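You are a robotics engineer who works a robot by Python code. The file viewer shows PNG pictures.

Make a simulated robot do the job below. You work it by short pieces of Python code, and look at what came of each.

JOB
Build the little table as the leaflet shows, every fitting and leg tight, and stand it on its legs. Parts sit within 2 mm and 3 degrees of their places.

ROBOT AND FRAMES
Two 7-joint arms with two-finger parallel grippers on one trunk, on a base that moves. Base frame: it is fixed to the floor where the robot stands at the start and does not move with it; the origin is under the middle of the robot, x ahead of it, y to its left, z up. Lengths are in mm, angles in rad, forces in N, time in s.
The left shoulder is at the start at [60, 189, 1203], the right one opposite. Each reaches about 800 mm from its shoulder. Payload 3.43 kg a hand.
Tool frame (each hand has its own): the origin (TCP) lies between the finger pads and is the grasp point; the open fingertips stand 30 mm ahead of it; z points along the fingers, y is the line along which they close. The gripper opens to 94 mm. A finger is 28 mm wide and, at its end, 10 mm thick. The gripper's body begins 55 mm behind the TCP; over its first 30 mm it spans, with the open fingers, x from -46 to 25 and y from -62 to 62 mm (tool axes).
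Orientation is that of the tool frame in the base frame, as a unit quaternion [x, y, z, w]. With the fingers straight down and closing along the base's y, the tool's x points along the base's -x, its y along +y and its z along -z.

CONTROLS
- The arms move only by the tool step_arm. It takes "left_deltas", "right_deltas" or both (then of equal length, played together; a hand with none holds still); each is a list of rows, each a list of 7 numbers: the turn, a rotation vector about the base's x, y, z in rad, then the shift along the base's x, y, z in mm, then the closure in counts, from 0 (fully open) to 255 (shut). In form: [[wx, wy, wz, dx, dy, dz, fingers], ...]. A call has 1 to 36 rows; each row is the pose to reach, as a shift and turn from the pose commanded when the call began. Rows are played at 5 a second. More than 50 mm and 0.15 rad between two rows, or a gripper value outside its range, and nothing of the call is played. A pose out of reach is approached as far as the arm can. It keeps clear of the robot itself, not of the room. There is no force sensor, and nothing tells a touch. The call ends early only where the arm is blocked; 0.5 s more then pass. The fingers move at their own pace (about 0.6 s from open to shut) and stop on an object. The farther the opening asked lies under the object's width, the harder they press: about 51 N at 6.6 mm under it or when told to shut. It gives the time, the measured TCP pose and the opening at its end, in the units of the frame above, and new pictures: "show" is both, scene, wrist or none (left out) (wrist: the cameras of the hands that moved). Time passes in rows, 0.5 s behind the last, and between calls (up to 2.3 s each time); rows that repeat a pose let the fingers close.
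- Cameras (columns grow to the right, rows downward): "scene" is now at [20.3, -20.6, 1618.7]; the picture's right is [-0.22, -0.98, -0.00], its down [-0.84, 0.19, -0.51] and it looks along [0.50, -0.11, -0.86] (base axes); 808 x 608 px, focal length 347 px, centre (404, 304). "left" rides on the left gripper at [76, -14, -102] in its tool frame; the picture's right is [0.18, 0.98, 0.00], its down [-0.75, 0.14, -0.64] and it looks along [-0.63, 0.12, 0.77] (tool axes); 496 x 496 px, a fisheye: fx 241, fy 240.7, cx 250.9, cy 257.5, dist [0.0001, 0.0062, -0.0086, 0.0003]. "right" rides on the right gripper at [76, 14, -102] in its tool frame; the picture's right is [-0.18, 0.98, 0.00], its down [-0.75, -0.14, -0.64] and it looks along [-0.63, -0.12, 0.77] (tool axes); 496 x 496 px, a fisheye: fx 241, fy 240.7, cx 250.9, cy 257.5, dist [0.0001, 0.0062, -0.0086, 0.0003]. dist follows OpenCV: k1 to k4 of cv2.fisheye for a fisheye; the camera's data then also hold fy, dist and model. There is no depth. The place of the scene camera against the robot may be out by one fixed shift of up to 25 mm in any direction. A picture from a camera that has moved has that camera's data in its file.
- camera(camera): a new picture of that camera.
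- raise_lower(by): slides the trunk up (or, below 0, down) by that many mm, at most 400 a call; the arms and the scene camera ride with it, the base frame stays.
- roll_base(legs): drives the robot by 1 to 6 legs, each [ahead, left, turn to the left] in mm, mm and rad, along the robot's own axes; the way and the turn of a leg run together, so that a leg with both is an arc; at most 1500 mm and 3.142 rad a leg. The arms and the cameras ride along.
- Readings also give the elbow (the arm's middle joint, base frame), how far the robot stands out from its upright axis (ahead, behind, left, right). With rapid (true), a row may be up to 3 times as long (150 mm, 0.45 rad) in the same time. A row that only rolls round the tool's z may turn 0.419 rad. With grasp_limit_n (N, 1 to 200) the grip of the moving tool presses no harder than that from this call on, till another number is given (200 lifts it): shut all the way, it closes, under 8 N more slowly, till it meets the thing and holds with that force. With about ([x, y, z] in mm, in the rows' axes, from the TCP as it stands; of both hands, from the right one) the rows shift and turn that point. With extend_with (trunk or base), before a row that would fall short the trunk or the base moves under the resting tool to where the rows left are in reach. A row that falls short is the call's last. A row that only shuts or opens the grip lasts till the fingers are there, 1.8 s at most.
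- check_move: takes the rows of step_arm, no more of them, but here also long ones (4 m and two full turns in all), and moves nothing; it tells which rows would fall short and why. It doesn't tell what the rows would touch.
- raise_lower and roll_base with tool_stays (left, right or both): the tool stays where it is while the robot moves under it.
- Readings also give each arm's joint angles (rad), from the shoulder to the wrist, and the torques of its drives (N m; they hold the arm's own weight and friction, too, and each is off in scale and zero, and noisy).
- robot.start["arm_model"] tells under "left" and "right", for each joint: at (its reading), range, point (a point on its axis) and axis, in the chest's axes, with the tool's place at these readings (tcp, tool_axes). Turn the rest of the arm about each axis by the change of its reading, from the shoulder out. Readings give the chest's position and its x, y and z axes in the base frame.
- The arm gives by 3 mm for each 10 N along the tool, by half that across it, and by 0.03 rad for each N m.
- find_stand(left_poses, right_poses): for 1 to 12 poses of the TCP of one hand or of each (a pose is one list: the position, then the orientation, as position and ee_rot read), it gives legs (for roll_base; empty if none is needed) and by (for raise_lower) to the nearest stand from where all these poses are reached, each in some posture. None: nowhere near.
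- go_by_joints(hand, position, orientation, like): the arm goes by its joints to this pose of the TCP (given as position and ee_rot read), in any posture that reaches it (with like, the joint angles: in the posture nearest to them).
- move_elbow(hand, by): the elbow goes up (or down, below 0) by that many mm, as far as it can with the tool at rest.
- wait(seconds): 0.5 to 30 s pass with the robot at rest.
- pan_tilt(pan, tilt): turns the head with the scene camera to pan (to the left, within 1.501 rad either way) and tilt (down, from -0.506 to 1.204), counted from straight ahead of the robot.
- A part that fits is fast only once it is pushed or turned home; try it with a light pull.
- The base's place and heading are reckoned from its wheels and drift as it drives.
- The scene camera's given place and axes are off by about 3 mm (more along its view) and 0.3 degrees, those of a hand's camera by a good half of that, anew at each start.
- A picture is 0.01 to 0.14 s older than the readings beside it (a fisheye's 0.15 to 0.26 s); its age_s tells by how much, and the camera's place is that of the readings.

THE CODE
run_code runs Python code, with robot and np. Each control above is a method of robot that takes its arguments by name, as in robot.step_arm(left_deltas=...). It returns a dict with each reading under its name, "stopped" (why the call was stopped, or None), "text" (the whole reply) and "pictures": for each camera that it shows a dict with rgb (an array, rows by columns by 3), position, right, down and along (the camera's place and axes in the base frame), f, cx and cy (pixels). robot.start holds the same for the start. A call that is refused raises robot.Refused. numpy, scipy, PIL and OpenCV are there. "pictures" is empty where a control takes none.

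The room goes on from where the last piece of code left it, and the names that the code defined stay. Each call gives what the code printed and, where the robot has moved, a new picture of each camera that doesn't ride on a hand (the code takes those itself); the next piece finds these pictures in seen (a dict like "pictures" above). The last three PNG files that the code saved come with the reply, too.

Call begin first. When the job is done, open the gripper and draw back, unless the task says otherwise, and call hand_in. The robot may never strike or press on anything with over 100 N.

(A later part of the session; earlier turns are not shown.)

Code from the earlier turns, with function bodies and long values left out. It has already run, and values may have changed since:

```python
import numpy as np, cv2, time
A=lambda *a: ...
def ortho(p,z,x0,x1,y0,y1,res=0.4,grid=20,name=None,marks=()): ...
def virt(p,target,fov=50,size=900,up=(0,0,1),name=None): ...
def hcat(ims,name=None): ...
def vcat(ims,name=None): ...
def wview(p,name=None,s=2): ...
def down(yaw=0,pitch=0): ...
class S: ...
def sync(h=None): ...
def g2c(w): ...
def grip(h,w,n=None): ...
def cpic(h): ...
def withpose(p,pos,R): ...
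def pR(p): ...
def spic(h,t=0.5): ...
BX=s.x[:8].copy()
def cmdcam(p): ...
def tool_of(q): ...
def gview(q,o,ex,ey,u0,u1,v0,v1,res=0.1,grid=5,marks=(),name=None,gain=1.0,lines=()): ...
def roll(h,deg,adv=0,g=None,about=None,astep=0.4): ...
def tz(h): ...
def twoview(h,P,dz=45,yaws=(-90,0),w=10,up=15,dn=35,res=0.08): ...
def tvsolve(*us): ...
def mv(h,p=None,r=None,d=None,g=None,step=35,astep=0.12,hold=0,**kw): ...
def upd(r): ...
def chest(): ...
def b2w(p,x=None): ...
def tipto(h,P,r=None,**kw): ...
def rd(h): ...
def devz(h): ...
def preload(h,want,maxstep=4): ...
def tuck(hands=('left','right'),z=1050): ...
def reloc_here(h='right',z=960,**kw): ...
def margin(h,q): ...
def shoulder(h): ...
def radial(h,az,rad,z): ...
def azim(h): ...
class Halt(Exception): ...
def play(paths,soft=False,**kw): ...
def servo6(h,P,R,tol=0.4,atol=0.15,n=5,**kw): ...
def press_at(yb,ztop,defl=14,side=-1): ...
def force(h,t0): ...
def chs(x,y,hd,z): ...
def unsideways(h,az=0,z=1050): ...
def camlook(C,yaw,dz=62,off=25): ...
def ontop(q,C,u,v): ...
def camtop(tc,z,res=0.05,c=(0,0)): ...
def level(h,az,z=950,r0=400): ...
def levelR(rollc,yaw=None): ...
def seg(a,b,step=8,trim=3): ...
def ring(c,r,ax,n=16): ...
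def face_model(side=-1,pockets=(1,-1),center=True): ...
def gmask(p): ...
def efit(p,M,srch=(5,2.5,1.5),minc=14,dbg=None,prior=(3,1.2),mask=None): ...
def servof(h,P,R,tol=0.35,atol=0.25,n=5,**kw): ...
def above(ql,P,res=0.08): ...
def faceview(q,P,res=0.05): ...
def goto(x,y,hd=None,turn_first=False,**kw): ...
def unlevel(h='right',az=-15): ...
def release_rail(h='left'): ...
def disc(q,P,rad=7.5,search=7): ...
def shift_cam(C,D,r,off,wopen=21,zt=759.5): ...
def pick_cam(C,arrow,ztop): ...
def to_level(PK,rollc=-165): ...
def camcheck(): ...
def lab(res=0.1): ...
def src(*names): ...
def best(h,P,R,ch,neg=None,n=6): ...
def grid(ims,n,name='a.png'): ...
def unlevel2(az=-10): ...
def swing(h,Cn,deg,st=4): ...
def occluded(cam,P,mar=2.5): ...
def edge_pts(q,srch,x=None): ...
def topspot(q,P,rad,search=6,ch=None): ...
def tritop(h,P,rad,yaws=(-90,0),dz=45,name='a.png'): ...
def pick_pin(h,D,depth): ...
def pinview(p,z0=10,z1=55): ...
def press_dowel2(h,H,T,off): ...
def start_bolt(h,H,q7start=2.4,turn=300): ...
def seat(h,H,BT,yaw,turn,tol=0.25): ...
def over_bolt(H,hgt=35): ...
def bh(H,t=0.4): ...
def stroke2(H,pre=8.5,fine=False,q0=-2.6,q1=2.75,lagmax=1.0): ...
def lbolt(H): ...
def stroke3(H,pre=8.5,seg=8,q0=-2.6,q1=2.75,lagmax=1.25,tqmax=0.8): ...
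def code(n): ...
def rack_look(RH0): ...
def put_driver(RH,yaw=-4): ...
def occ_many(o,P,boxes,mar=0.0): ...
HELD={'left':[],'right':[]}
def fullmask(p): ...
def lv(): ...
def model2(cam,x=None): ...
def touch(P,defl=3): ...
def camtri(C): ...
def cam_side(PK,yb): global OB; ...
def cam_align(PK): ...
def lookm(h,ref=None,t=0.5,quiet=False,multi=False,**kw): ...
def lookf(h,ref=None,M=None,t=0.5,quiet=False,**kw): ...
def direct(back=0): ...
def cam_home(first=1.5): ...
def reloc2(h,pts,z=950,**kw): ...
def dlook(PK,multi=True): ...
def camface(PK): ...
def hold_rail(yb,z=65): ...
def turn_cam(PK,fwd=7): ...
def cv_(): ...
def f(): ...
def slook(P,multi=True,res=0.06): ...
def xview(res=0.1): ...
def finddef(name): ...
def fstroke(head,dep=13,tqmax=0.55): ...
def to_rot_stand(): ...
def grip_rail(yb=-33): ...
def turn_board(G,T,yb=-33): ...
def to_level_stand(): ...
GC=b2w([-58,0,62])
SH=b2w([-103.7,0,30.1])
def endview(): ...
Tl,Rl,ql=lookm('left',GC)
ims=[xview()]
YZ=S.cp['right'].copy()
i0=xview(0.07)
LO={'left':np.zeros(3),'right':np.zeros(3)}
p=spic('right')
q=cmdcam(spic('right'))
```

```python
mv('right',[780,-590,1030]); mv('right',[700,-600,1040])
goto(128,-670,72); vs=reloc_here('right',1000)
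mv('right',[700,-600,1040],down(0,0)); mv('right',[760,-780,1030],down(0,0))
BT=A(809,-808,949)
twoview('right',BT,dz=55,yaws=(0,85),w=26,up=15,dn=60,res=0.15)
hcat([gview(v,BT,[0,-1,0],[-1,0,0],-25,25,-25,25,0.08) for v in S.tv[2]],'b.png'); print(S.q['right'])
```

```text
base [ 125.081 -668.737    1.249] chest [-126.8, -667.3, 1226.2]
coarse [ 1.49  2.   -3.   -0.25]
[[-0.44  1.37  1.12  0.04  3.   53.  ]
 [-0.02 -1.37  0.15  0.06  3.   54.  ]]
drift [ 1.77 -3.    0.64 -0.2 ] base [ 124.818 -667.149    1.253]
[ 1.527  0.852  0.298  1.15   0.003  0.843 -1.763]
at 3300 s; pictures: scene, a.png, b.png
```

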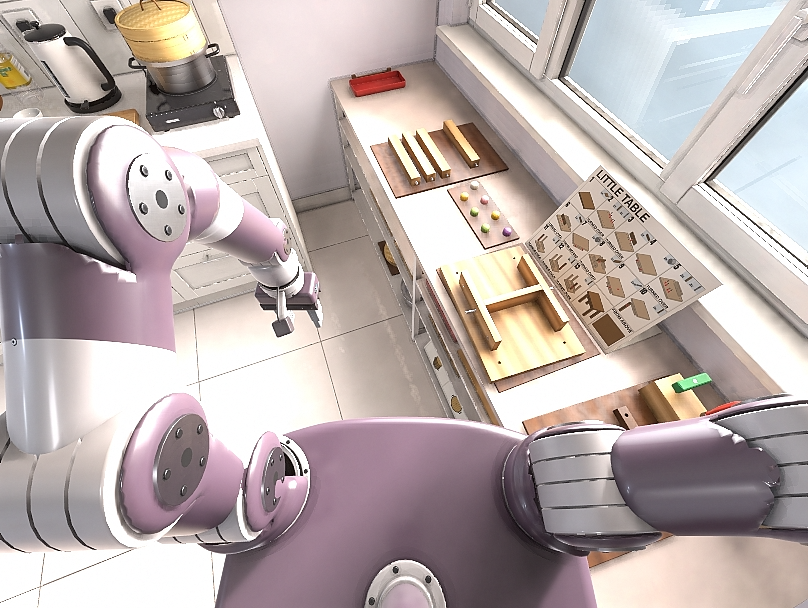

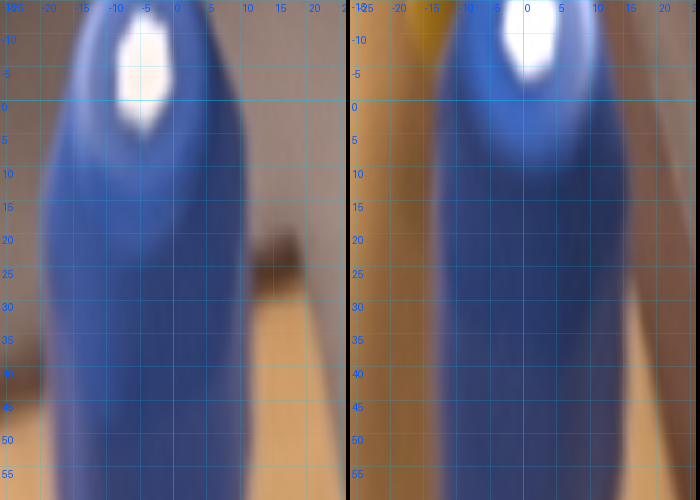

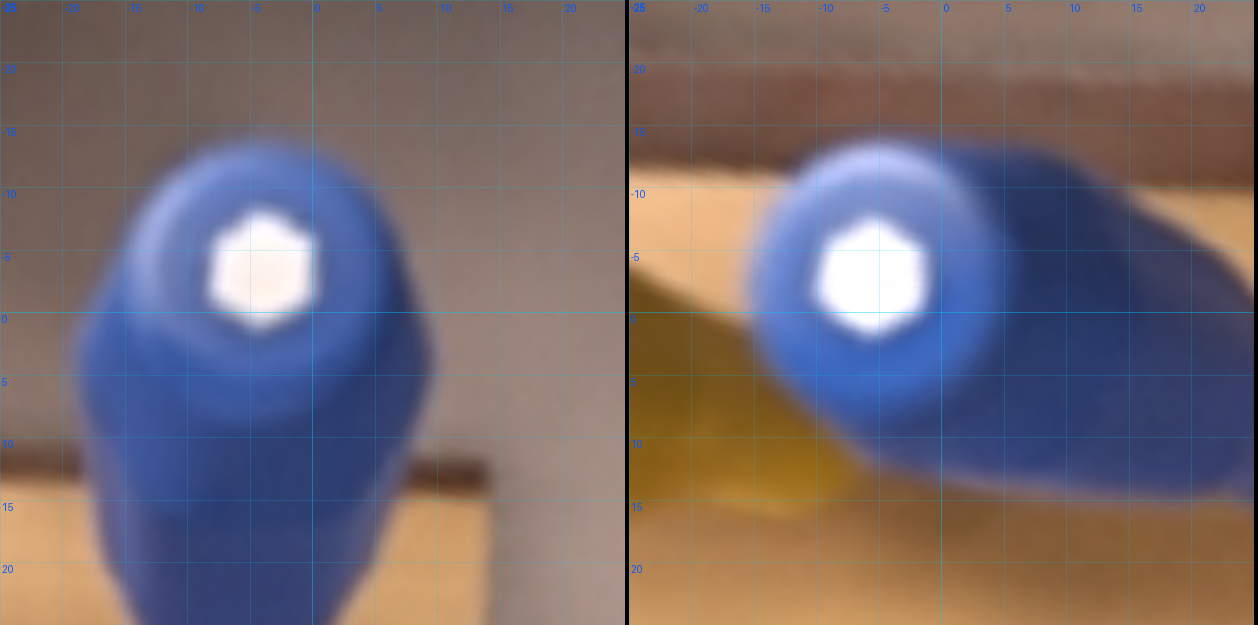

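```python
C=tvsolve(-4.5,0.7); print(C); BH=A(C[0],C[1],823)
mv('right',A(C[0],C[1],985),down(88,0),g=g2c(52)); mv('right',A(C[0],C[1],915),step=15); mv('right',A(C[0],C[1],898),step=5); print(rd('right')); p0=spic('right')
w=grip('right',0,200); print(w,rd('right')); p1=spic('right')
hcat([wview(p0,s=1.4),wview(p1,s=1.4)],'a.png')
```

```text
[ 811.027 -803.836  949.   ]
dev(tool) [-1.2 -0.2 -0.5] tq7 0.02 lag -0.1 q7 -1.80
26.7 dev(tool) [-1.4  0.1 -0.7] tq7 0.08 lag -0.0 q7 -1.80
at 3305 s; pictures: scene, a.png
```

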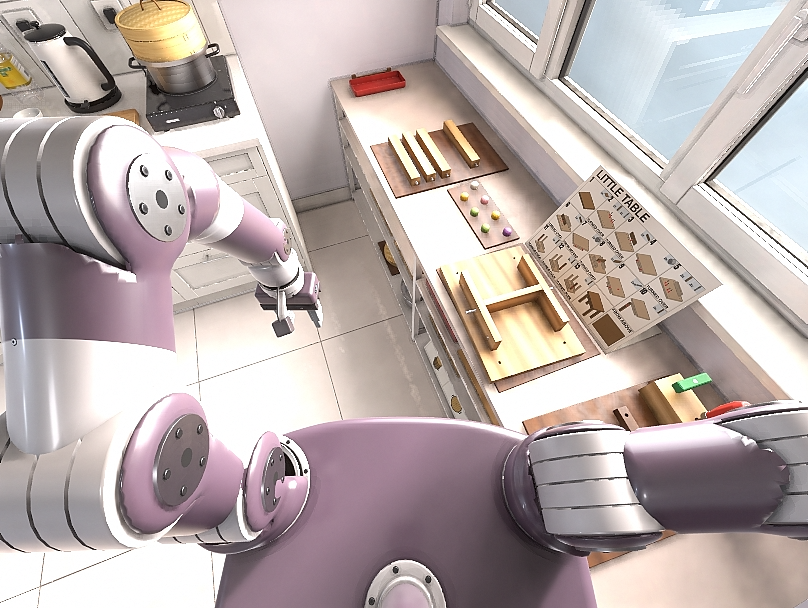

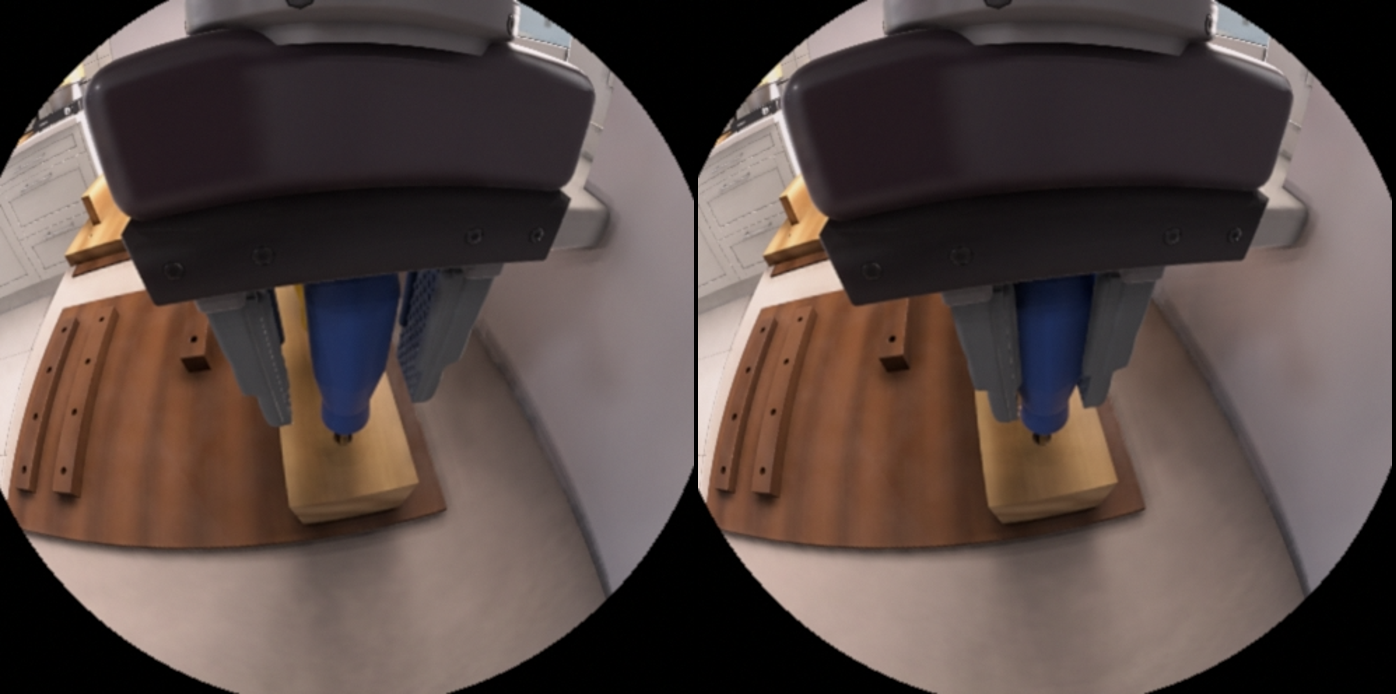

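```python
mv('right',d=[0,0,30],step=8); print(rd('right')); mv('right',d=[0,0,110],step=20); print(rd('right'),S.w)
mv('right',[700,-760,1050]); roll('right',88,astep=0.3); mv('right',[600,-560,1050]); tuck()
goto(70,-600,70); goto(-62,-30,-55)
upd(robot.raise_lower(by=1165-chest()[0][2])); sync(); LO['left']=np.zeros(3); LO['right']=np.zeros(3)
vs=reloc2('left',[(-70,50),(-90,10)],960); upd(robot.raise_lower(by=1135-chest()[0][2])); sync(); print(S.cp)
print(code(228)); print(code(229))
```

```text
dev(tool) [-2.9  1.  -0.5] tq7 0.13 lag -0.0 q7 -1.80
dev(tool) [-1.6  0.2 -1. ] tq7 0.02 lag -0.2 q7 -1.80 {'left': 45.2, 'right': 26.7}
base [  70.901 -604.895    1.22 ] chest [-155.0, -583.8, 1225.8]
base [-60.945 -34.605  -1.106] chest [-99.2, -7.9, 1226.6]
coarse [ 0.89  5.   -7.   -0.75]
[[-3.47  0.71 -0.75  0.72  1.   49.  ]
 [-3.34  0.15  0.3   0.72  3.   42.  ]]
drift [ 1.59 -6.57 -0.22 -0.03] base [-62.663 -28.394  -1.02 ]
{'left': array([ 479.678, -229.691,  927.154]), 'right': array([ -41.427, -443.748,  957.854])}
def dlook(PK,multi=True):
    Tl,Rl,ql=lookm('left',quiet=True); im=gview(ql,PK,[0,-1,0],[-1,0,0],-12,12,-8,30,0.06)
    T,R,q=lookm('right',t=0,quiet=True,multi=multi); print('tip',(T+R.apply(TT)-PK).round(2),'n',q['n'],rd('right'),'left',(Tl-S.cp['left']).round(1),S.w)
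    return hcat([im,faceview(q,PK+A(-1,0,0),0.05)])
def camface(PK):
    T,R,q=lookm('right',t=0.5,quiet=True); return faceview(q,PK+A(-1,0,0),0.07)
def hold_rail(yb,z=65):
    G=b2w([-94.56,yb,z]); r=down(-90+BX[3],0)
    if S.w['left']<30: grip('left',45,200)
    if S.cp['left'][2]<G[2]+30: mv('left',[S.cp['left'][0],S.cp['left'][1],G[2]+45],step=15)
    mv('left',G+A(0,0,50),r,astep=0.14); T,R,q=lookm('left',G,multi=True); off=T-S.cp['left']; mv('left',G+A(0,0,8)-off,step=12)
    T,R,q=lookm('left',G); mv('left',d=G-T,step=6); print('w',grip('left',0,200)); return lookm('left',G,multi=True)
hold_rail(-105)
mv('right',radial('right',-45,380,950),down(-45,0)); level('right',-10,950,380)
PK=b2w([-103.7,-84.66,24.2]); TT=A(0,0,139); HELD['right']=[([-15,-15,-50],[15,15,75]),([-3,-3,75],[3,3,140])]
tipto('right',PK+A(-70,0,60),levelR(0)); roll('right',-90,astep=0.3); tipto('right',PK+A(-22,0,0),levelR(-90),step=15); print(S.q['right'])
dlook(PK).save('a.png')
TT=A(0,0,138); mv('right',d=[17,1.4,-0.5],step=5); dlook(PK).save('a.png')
at 3335 s; pictures: scene
```

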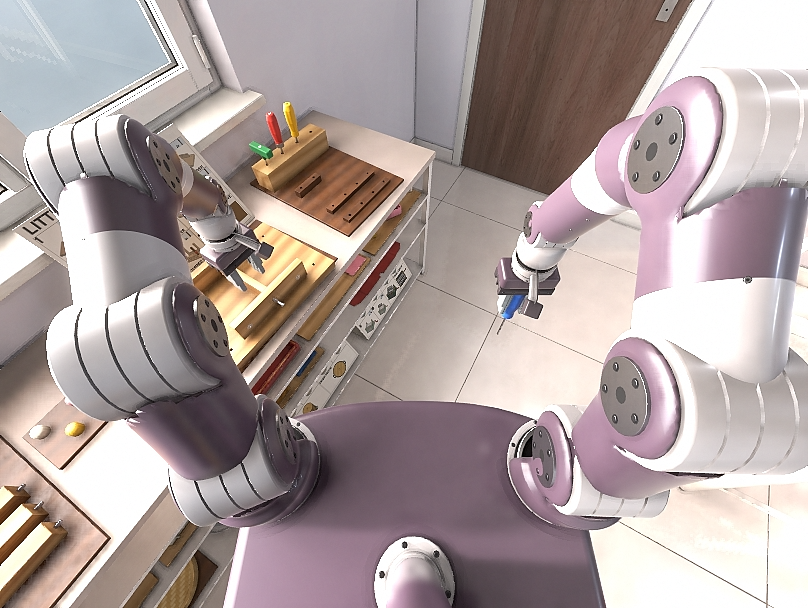

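```python
goto(-100,-28)
def hold_piece(dy=-0.3):
    global GC,ql
    GC=b2w([-58,0,62]); mv('left',GC+A(0,0,75),down(BX[3],0),g=g2c(45)); mv('left',GC+A(0,0,36),step=12); Tl,Rl,ql=lookm('left',GC,multi=True)
    i0=gview(ql,b2w([0,0,59.3]),[0,-1,0],[-1,0,0],-16,16,-20,110,0.16,5)
    T,R,q=servo6('left',GC+A(0,dy,12),down(BX[3],0),tol=0.3,atol=0.25,n=4); mv('left',d=[0,0,GC[2]-T[2]],step=6); print(grip('left',0,200)); Tl,Rl,ql=lookm('left',GC,multi=True); return i0
i0=hold_piece(); SH=b2w([-103.7,0,30.1])
mv('right',radial('right',-45,380,950),down(-45,0)); level('right',-10,950,380)
TT=A(0,0,139); HELD['right']=[([-15,-15,-50],[15,15,75]),([-3,-3,75],[3,3,140])]
PK=SH+A(-28.3,0,0)
tipto('right',PK+A(-50,0,60),levelR(0)); roll('right',-90,astep=0.3); tipto('right',PK+A(-20,0,0),levelR(-90),step=15); print(S.q['right'])
hcat([i0,dlook(PK),endview()],'a.png')
```

```text
base [-99.96  -30.995  -1.024] chest [-132.4, 6.1, 1133.3]
left n 95 112 res 0.17 rel [-1.28 -2.63 39.53] true-cmd [-1.28 -2.63  3.53] rot [ 0.14  0.51 -0.24] read-cmd [-0.6 -0.9  1.2] w 45.2
servo6 4 err [ 0.32 -0.36  0.21] [-0.01  0.09 -0.26] n 93 107
17.1
left n 83 93 res 0.18 rel [-0.41  0.48  0.73] true-cmd [-1.84 -1.4   4.04] rot [-0.19  0.51 -0.3 ] read-cmd [-0.5 -0.   2. ] w 17.1
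right [-0.86  0.07  1.4   1.51  0.01 -1.23 -0.  ]
[-0.817  0.974  1.306  0.7   -0.192 -1.414 -1.538]
tip [-17.63  -0.77   3.62] n 75 dev(tool) [ 0.1  1.5 -1.2] tq7 0.05 lag 0.2 q7 -1.54 left [-1.7 -0.8  3.9] {'left': 17.1, 'right': 26.7}
at 3359 s; pictures: scene
```

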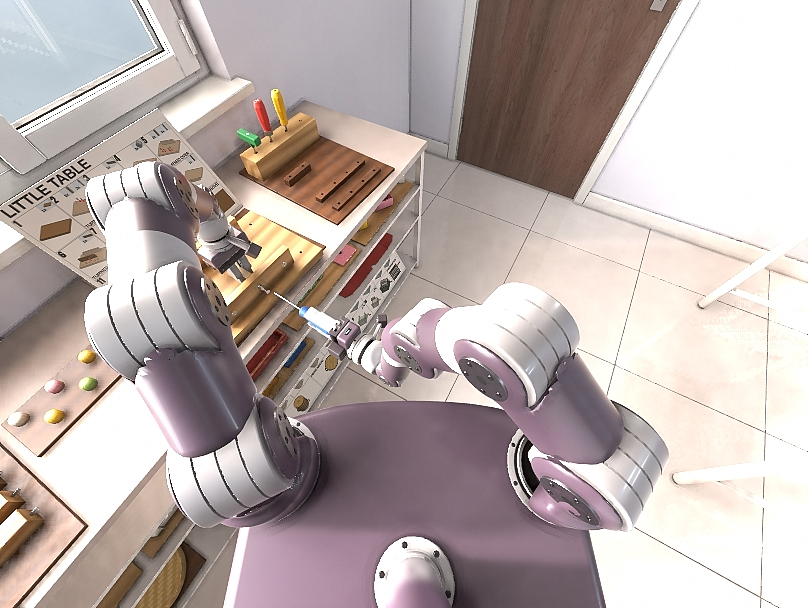

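```python
vcat([dlook(PK),hcat([endview(),i0])],'a.png')
```

```text
tip [-18.1   -0.65   3.76] n 75 dev(tool) [ 0.1  1.4 -1.2] tq7 0.08 lag 0.2 q7 -1.54 left [-1.7 -1.4  4. ] {'left': 17.1, 'right': 26.7}
at 3359 s; pictures: scene, a.png
```

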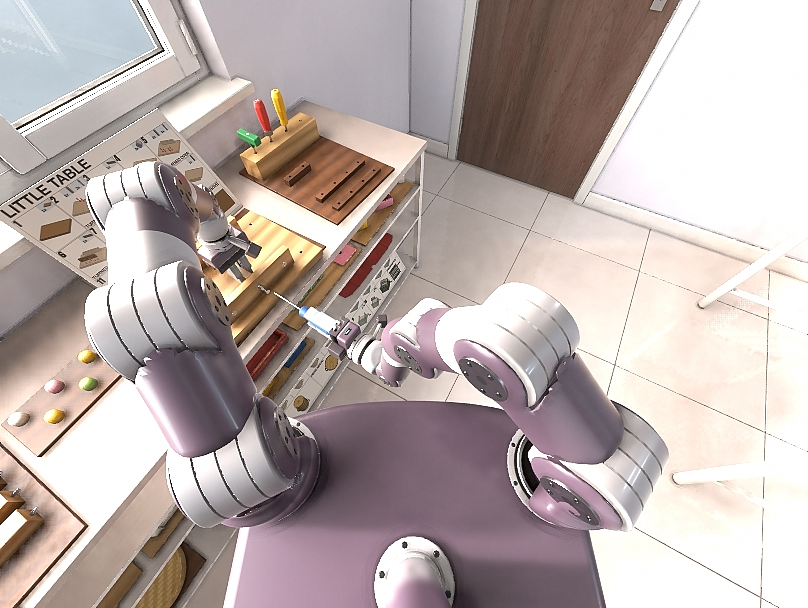

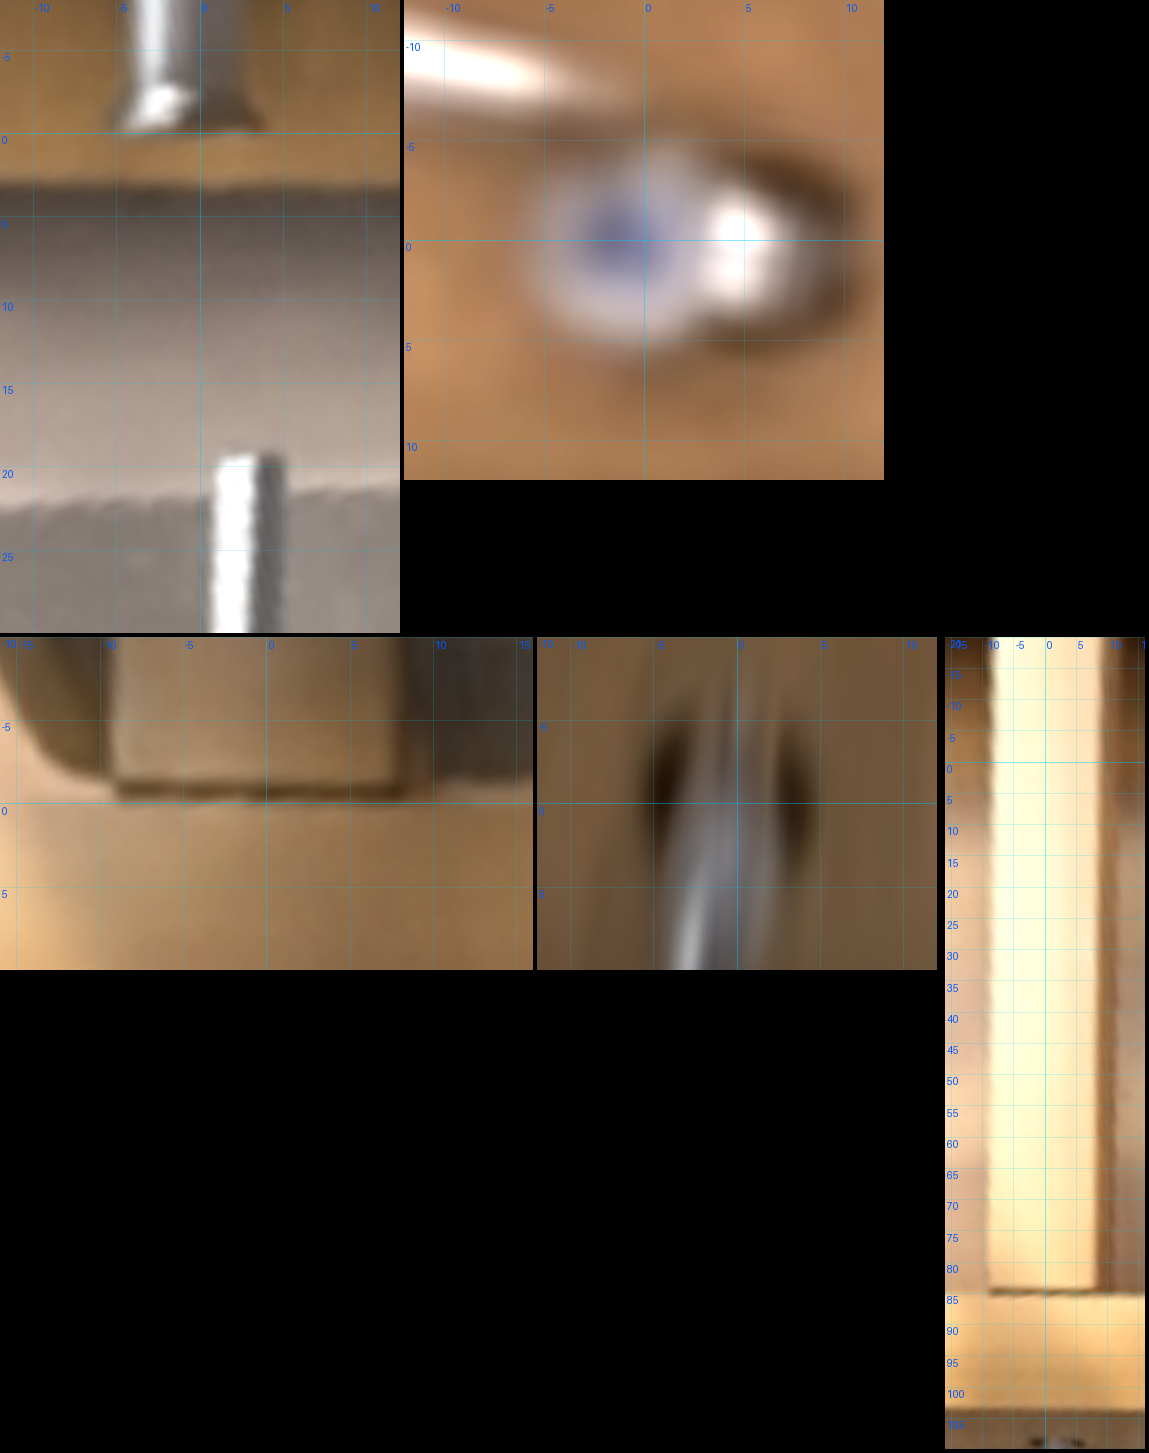

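```python
mv('right',d=[12,3.0,-5],step=6)
def rollto(rl,astep=0.35,about=None,adv=0): 
    cur=np.degrees((levelR(0).inv()*S.cr['right']).as_rotvec()[2]); return roll('right',rl-cur,adv,about=about,astep=astep)
def lview(P,res=0.06,v0=-8,v1=30,w=8,t=0.5):
    if t: upd(robot.wait(seconds=t))
    p=cpic('left'); return gview(withpose(p,ql['position'],pR(ql)),P,[0,-1,0],[-1,0,0],-w,w,v0,v1,res)
ims=[]; fs=[]
for rl in(-150,-90,-30,30,90,150):
    rollto(rl); ims.append(lview(PK,0.06,-5,35,6)); T,R,q=lookm('right',t=0,quiet=True); fs.append(gview(q,PK,[0,-1,0],[0,0,-1],-9,9,-9,9,0.09,gain=1.5)); print(rl,rd('right'),(T+R.apply(TT)-PK).round(1),q['n'])
vcat([hcat(ims),hcat(fs)],'a.png')
```

```text
-150 dev(tool) [-2.1 -0.2 -1. ] tq7 0.06 lag 0.2 q7 -2.58 [-18.1   9.3   2.1] 94
-90 dev(tool) [-1.3  1.4 -1. ] tq7 0.02 lag -0.2 q7 -1.54 [ 3.4  7.8 -2.2] 53
-30 dev(tool) [ 0.6  2.1 -1.1] tq7 0.04 lag -0.0 q7 -0.49 [-20.   11.7  -5.1] 53
30 dev(tool) [ 2.   0.6 -0.9] tq7 0.03 lag -0.0 q7 0.55 [-6.8  3.9 -2.9] 91
90 dev(tool) [ 1.3 -1.4 -0.6] tq7 0.10 lag -0.2 q7 1.59 [-10.6   7.6  -0.6] 44
150 dev(tool) [-0.1 -1.2  0.5] tq7 0.06 lag -0.2 q7 2.64 [-7.1  1.4 -1.1] 143
at 3370 s; pictures: scene, a.png
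```

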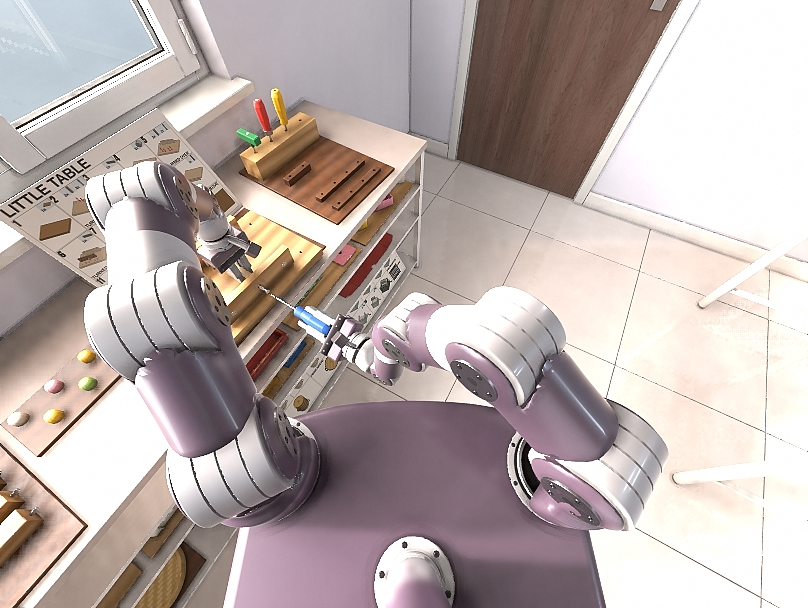

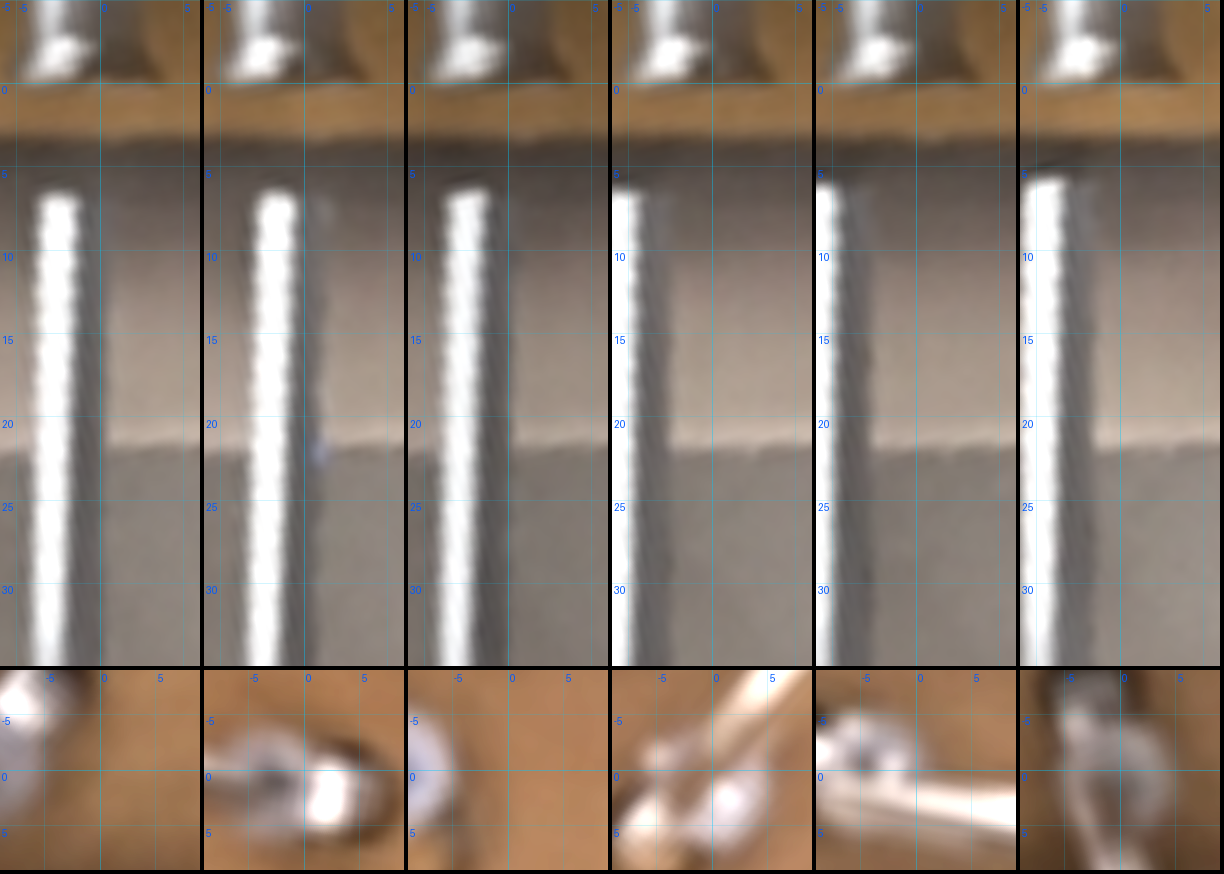

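```python
EC=A(2.23,0.29,0); AX=S.cp['right']+A(0,-1.9,0.3); print(AX-PK)
def dpose(rl,dx=0,dy=0,dz=0):
    r=levelR(rl); return AX+A(dx,dy,dz)-r.apply(EC),r
rollto(-90); mv('right',*dpose(-90,3.5),step=4)
def rview(P,res=0.06,w=9):
    p=cpic('right'); q=cmdcam(p); T,R=tool_of(q); c=T+R.apply(A(EC[0],EC[1],TT[2])); 
    return gview(q,c+A(P,0,0),[0,-1,0],[0,0,-1],-w,w,-w,w,res,gain=1.4)
ims=[lview(PK,0.05,-5,15,7),rview(2.5,0.045)]
rollto(-150,about=EC); ims+=[lview(PK,0.05,-5,15,7),rview(2.5,0.045)]
rollto(90,about=EC); ims+=[lview(PK,0.05,-5,15,7),rview(2.5,0.045)]
vcat([hcat(ims[:4]),hcat(ims[4:])],'a.png')
```

```text
[-146.99     2.796   -4.7  ]
at 3379 s; pictures: scene, a.png
```

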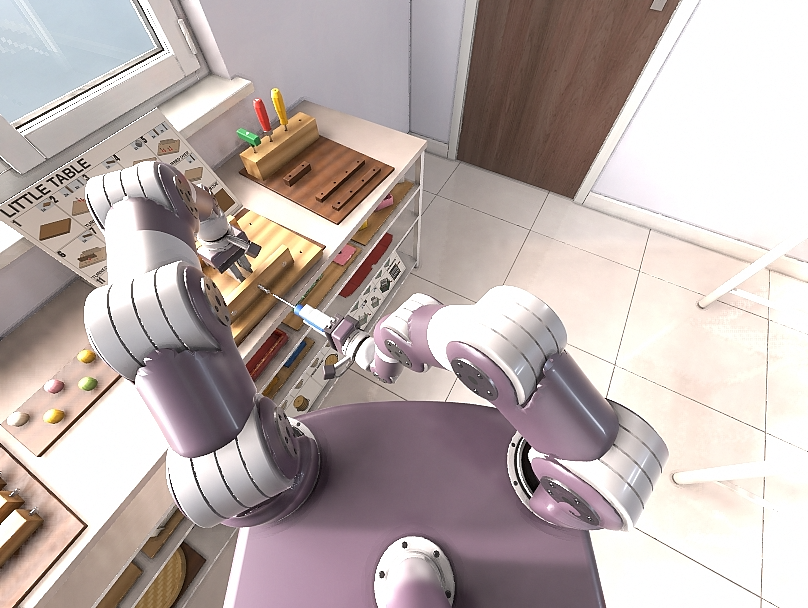

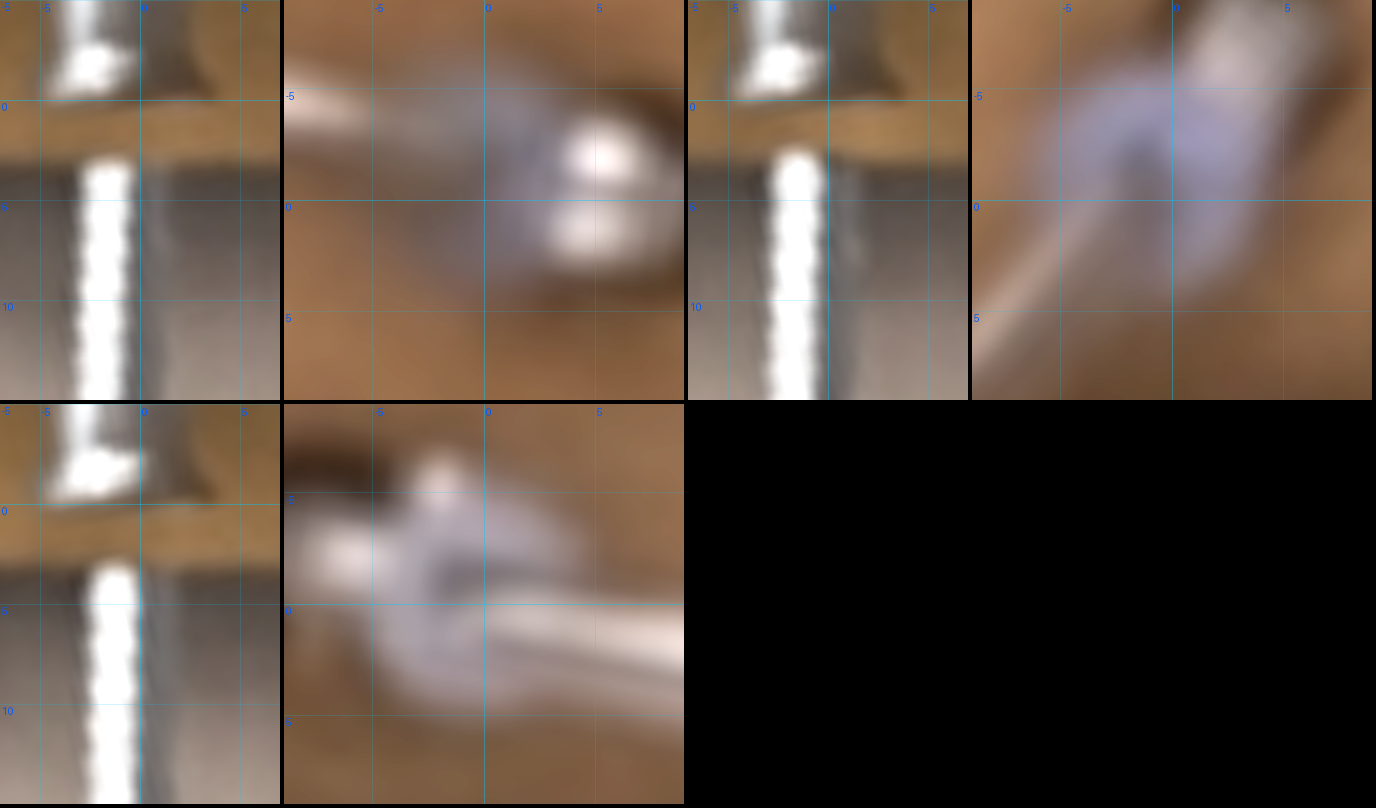

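```python
rollto(-158,about=EC); d0=devz('right'); print('d0',d0)
mv('right',*dpose(-158,3.5+2.7+5),step=2); ims=[lview(PK,0.07,-8,25,7)]; print(rd('right'))
for i in range(8):
    roll('right',10,0,about=EC,astep=0.1); print(rd('right'))
    if i%2: ims.append(lview(PK,0.07,-8,25,7))
    if tz('right')<-2: break
hcat(ims,'a.png')
```

```text
d0 -0.056889829790108204
dev(tool) [-2.2  0.2 -4.3] tq7 0.07 lag 0.4 q7 -2.71
dev(tool) [-2.   1.2 -4.2] tq7 0.00 lag -0.1 q7 -2.54
dev(tool) [-1.4  0.7 -2.2] tq7 -0.01 lag 0.1 q7 -2.37
dev(tool) [-0.6  1.2 -2.2] tq7 0.09 lag 0.1 q7 -2.19
dev(tool) [-0.7  1.5 -2.1] tq7 0.21 lag -0.2 q7 -2.02
dev(tool) [-0.6 -0.6 -1.1] tq7 0.26 lag -0.2 q7 -1.85
dev(tool) [-0.6  0.2 -1. ] tq7 0.20 lag -0.3 q7 -1.68
dev(tool) [-0.8  0.1 -0.9] tq7 0.20 lag -0.4 q7 -1.51
dev(tool) [-0.4  1.3 -0.4] tq7 0.25 lag -0.4 q7 -1.33
at 3392 s; pictures: scene, a.png
```

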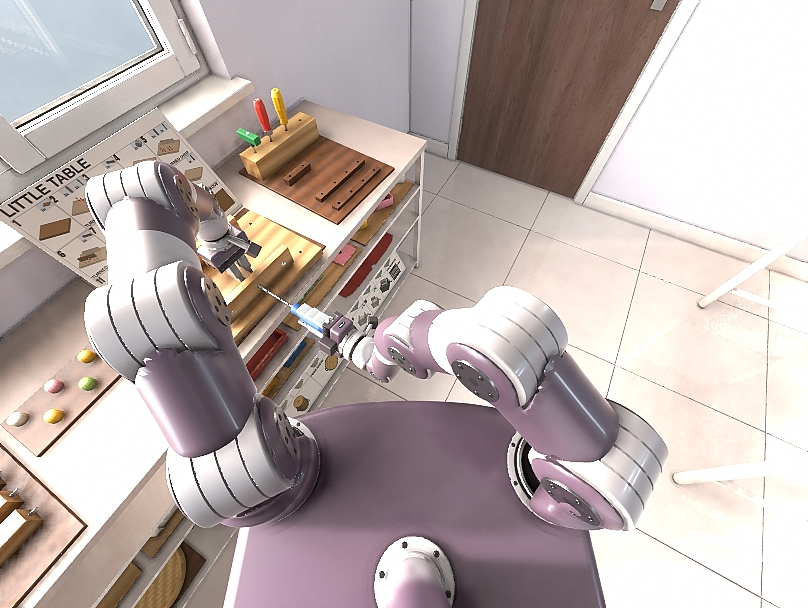

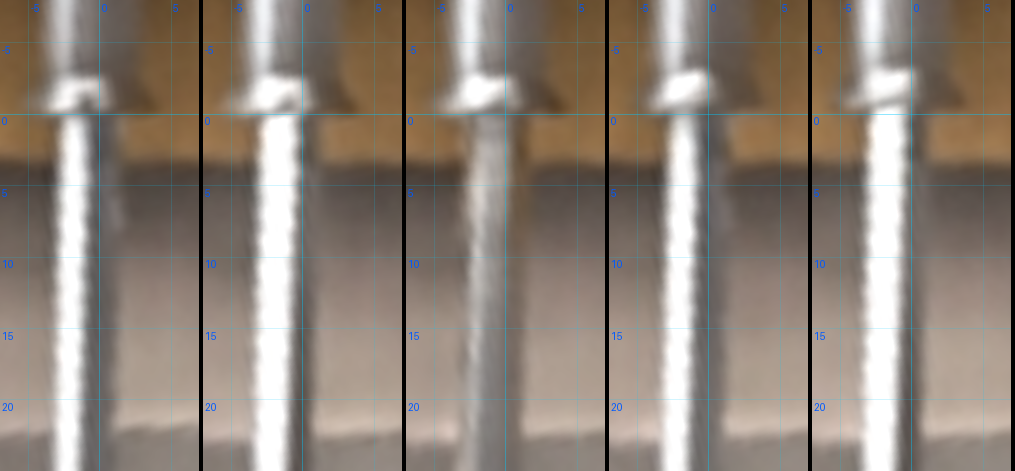

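```python
def rl_now(): return np.degrees((levelR(0).inv()*S.cr['right']).as_rotvec()[2])
def hstroke(end=152,seg=50,pre=5,tqmax=0.9,lagmax=1.6):
    h='right'; log=[]; tight=False
    while rl_now()<end-0.5:
        preload(h,pre,2.5); sg=min(seg,end-rl_now()); roll(h,sg,sg/120,about=EC,astep=0.2); log.append((round(rl_now()),round(tz(h),1),round(S.tq[h][6],2),round(devz(h),1)))
        if S.tq[h][6]>tqmax or tz(h)<-lagmax: tight=True; break
    print(log); return tight
def tipx(): return S.cp['right'][0]-devz('right')
def hreset(back=300,pre=5):
    h='right'; roll(h,-3,about=EC); x0=tipx(); P=S.cp[h].copy(); mv(h,[x0-7,P[1],P[2]],step=4); roll(h,-back,about=EC,astep=0.4); P=S.cp[h].copy()
    mv(h,[x0+pre,P[1],P[2]],step=3); e=tipx()-x0; print('re-insert',round(e,1),end=' '); return e
preload('right',5,4); hstroke(); i0=lview(PK,0.07,-32,15,7); hreset(); i1=lview(PK,0.07,-32,15,7); print(rd('right'))
roll('right',8,about=EC); print(rd('right'))
hcat([i0,i1],'a.png')
```

```text
[(-28, -0.1, 0.28, 3.9), (22, -0.0, 0.31, 5.3), (72, -0.3, 0.31, 5.7), (122, -0.2, 0.34, 5.2), (152, -0.3, 0.23, 3.6)]
re-insert -0.9 dev(tool) [-1.  -0.4 -5.8] tq7 0.07 lag 0.2 q7 -2.59
dev(tool) [-0.8 -0.4 -5.8] tq7 0.28 lag -0.4 q7 -2.46
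at 3409 s; pictures: scene, a.png
```

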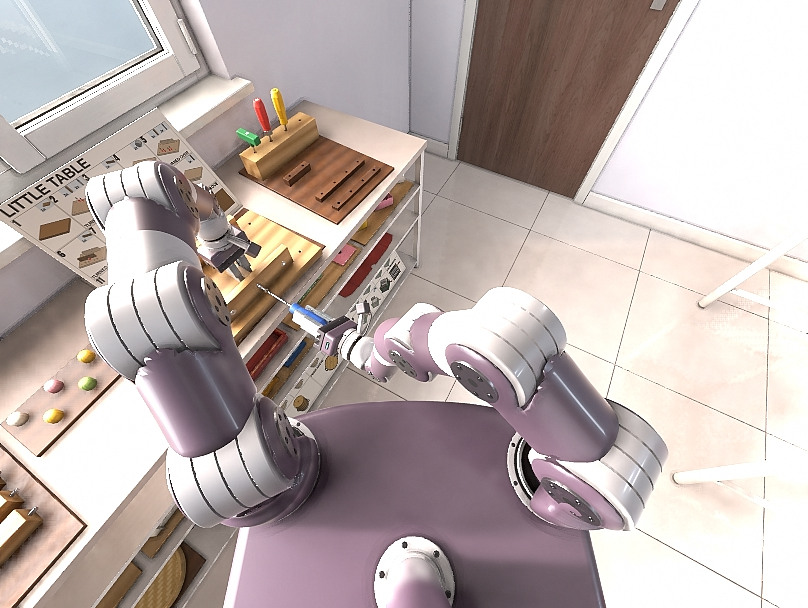

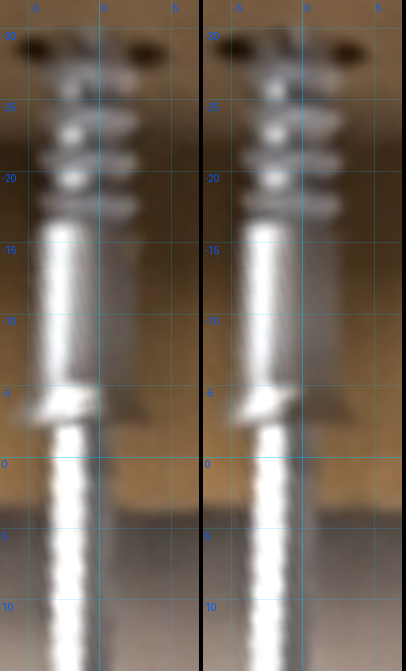

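```python
ims=[]
for k in range(4):
    t=hstroke(end=153,seg=75); ims.append(lview(SH,0.07,-5,32,7,t=0))
    if t: break
    hreset()
hcat(ims,'a.png'); print(rd('left'),S.w)
```

```text
[(-68, -0.6, 0.29, 4.8), (7, -0.5, 0.35, 5.2), (82, -0.4, 0.44, 5.2), (153, -0.5, 0.37, 6.2)]
re-insert 0.1 [(-75, -0.4, 0.4, 4.6), (0, -0.8, 0.37, 4.4), (75, -0.6, 0.44, 3.2), (150, -0.7, 0.47, 5.9), (153, -0.8, 0.47, 5.0)]
re-insert -0.5 [(-75, -0.6, 0.45, 4.6), (0, -0.7, 0.53, 5.5), (75, -0.7, 0.56, 4.1), (150, -0.8, 0.56, 5.5), (153, -0.8, 0.58, 5.6)]
re-insert -0.3 [(-75, -0.6, 0.55, 6.1), (0, -0.8, 0.58, 3.9), (75, -1.1, 0.6, 5.3), (150, -1.3, 0.6, 4.3), (153, -1.1, 0.65, 4.3)]
re-insert -1.8 dev(tool) [-1.1 -0.2 -1. ] tq7 0.32 lag 0.1 q7 0.56 {'left': 17.1, 'right': 26.7}
at 3467 s; pictures: scene, a.png
```

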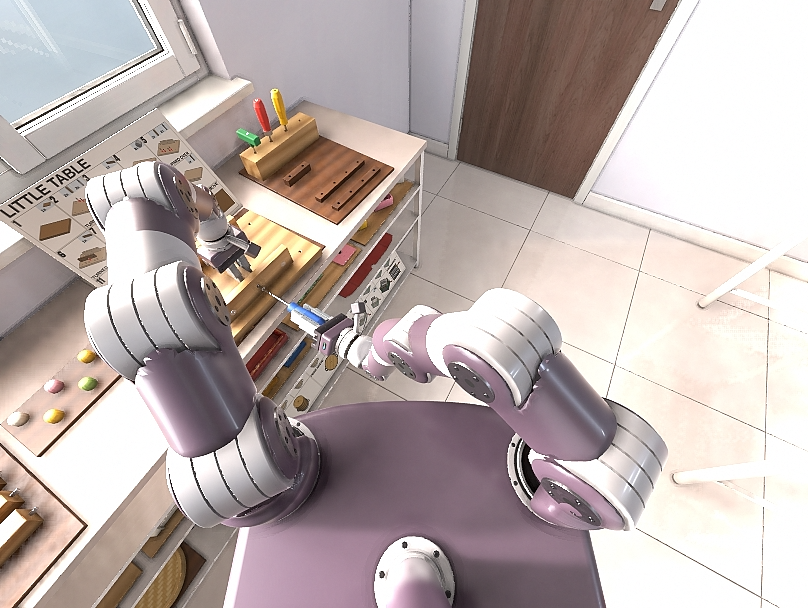

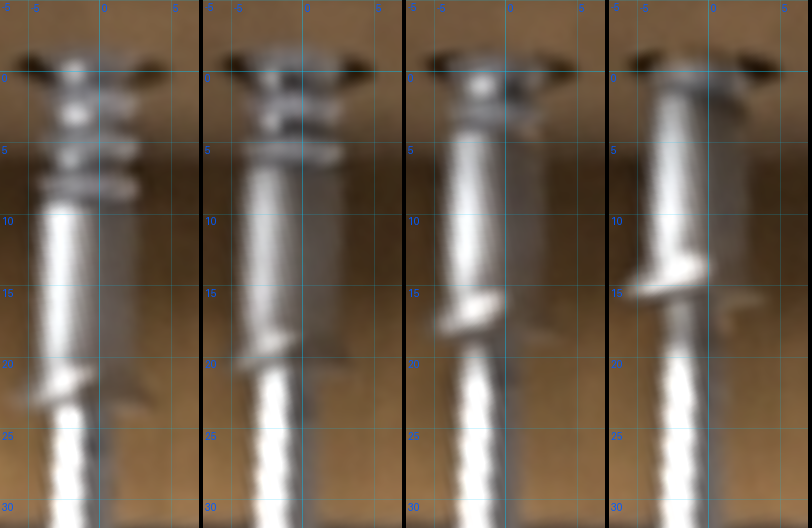

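```python
def hstart():
    x0=tipx(); roll('right',7,about=EC,astep=0.06); print('start dx %.1f tq %.2f'%(tipx()-x0,S.tq['right'][6]),end=' ')
ims=[]
for k in range(4):
    hstart(); t=hstroke(end=154,seg=75,pre=6,tqmax=1.3,lagmax=2.6); ims.append(lview(SH,0.07,-5,32,7,t=0))
    if t: break
    roll('right',-1,about=EC); hreset(pre=6)
hcat(ims,'a.png'); print(rd('left'),S.w)
```

```text
start dx -2.1 tq 0.08 [(-68, 0.2, 0.09, 6.1), (7, 0.1, 0.1, 6.4), (82, 0.1, 0.11, 7.3), (154, 0.0, 0.13, 4.9)]
re-insert -1.7 start dx 0.0 tq 0.03 [(-68, -0.0, 0.09, 6.1), (7, 0.0, 0.13, 6.6), (82, 0.2, 0.13, 7.5), (154, -0.2, 0.1, 5.4)]
re-insert -1.5 start dx 0.0 tq 0.11 [(-68, -0.1, 0.1, 6.9), (7, -0.0, 0.09, 4.9), (82, 0.3, 0.14, 7.5), (154, 0.2, 0.04, 6.5)]
re-insert -0.1 start dx 0.1 tq 0.05 [(-68, 0.3, 0.08, 7.2), (7, 0.2, 0.11, 6.7), (82, -0.1, 0.1, 6.3), (154, -0.1, 0.06, 6.8)]
re-insert -0.7 dev(tool) [-3.4  0.2 -1.7] tq7 0.24 lag 0.2 q7 0.56 {'left': 17.1, 'right': 26.7}
at 3532 s; pictures: scene, a.png
```

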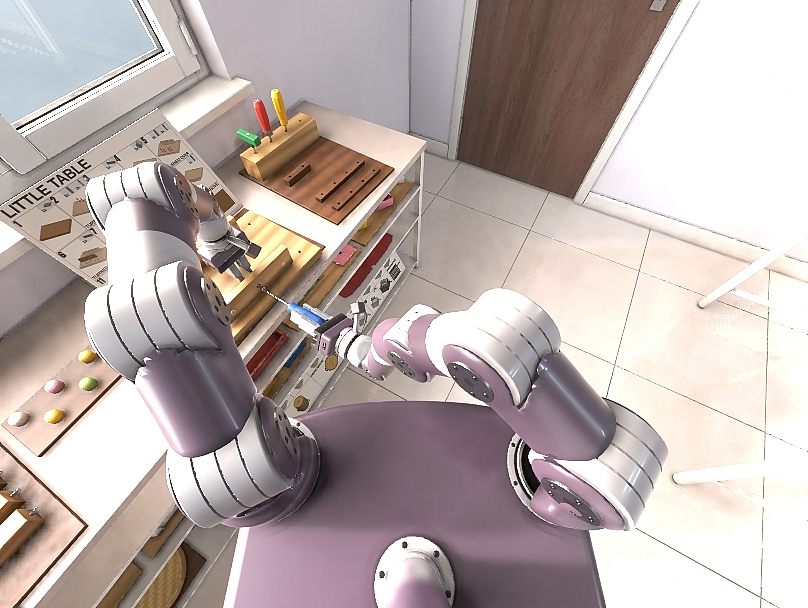

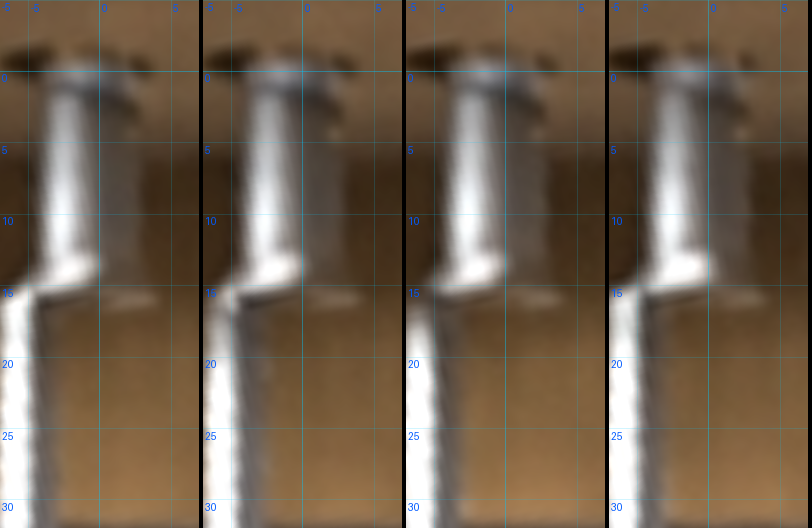

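```python
mv('right',d=[-12,0,0],step=4); Tl,Rl,ql=lookm('left',GC,multi=True); PK=SH+A(-15.8,0,0)
print('cp axis',S.cp['right']+S.cr['right'].apply(EC)-AX)
ims=[]; fs=[]
for rl in(-150,-90,-30,30,90,150):
    rollto(rl,about=EC); ims.append(lview(PK,0.07,-5,35,7)); fs.append(rview(6,0.09)); print(rl,rd('right'))
vcat([hcat(ims),hcat(fs),endview()],'a.png')
```

```text
left n 83 93 res 0.20 rel [-1.53 -0.19  0.73] true-cmd [-2.96 -2.06  4.04] rot [-0.17  0.04 -0.28] read-cmd [3.  0.3 1.6] w 17.1
cp axis [16.902 -0.208  0.   ]
-150 dev(tool) [-1.1 -0.2  0.7] tq7 0.04 lag 0.4 q7 -2.57
-90 dev(tool) [-0.9  1.8  1.1] tq7 0.04 lag 0.0 q7 -1.53
-30 dev(tool) [ 0.   0.8 -1. ] tq7 0.05 lag -0.1 q7 -0.49
30 dev(tool) [ 1.4 -0.7  1.3] tq7 0.08 lag -0.1 q7 0.56
90 dev(tool) [ 2.  -1.9  0.5] tq7 0.06 lag 0.0 q7 1.61
150 dev(tool) [-0.9 -0.8 -0.4] tq7 0.04 lag 0.1 q7 2.65
at 3543 s; pictures: scene, a.png
```

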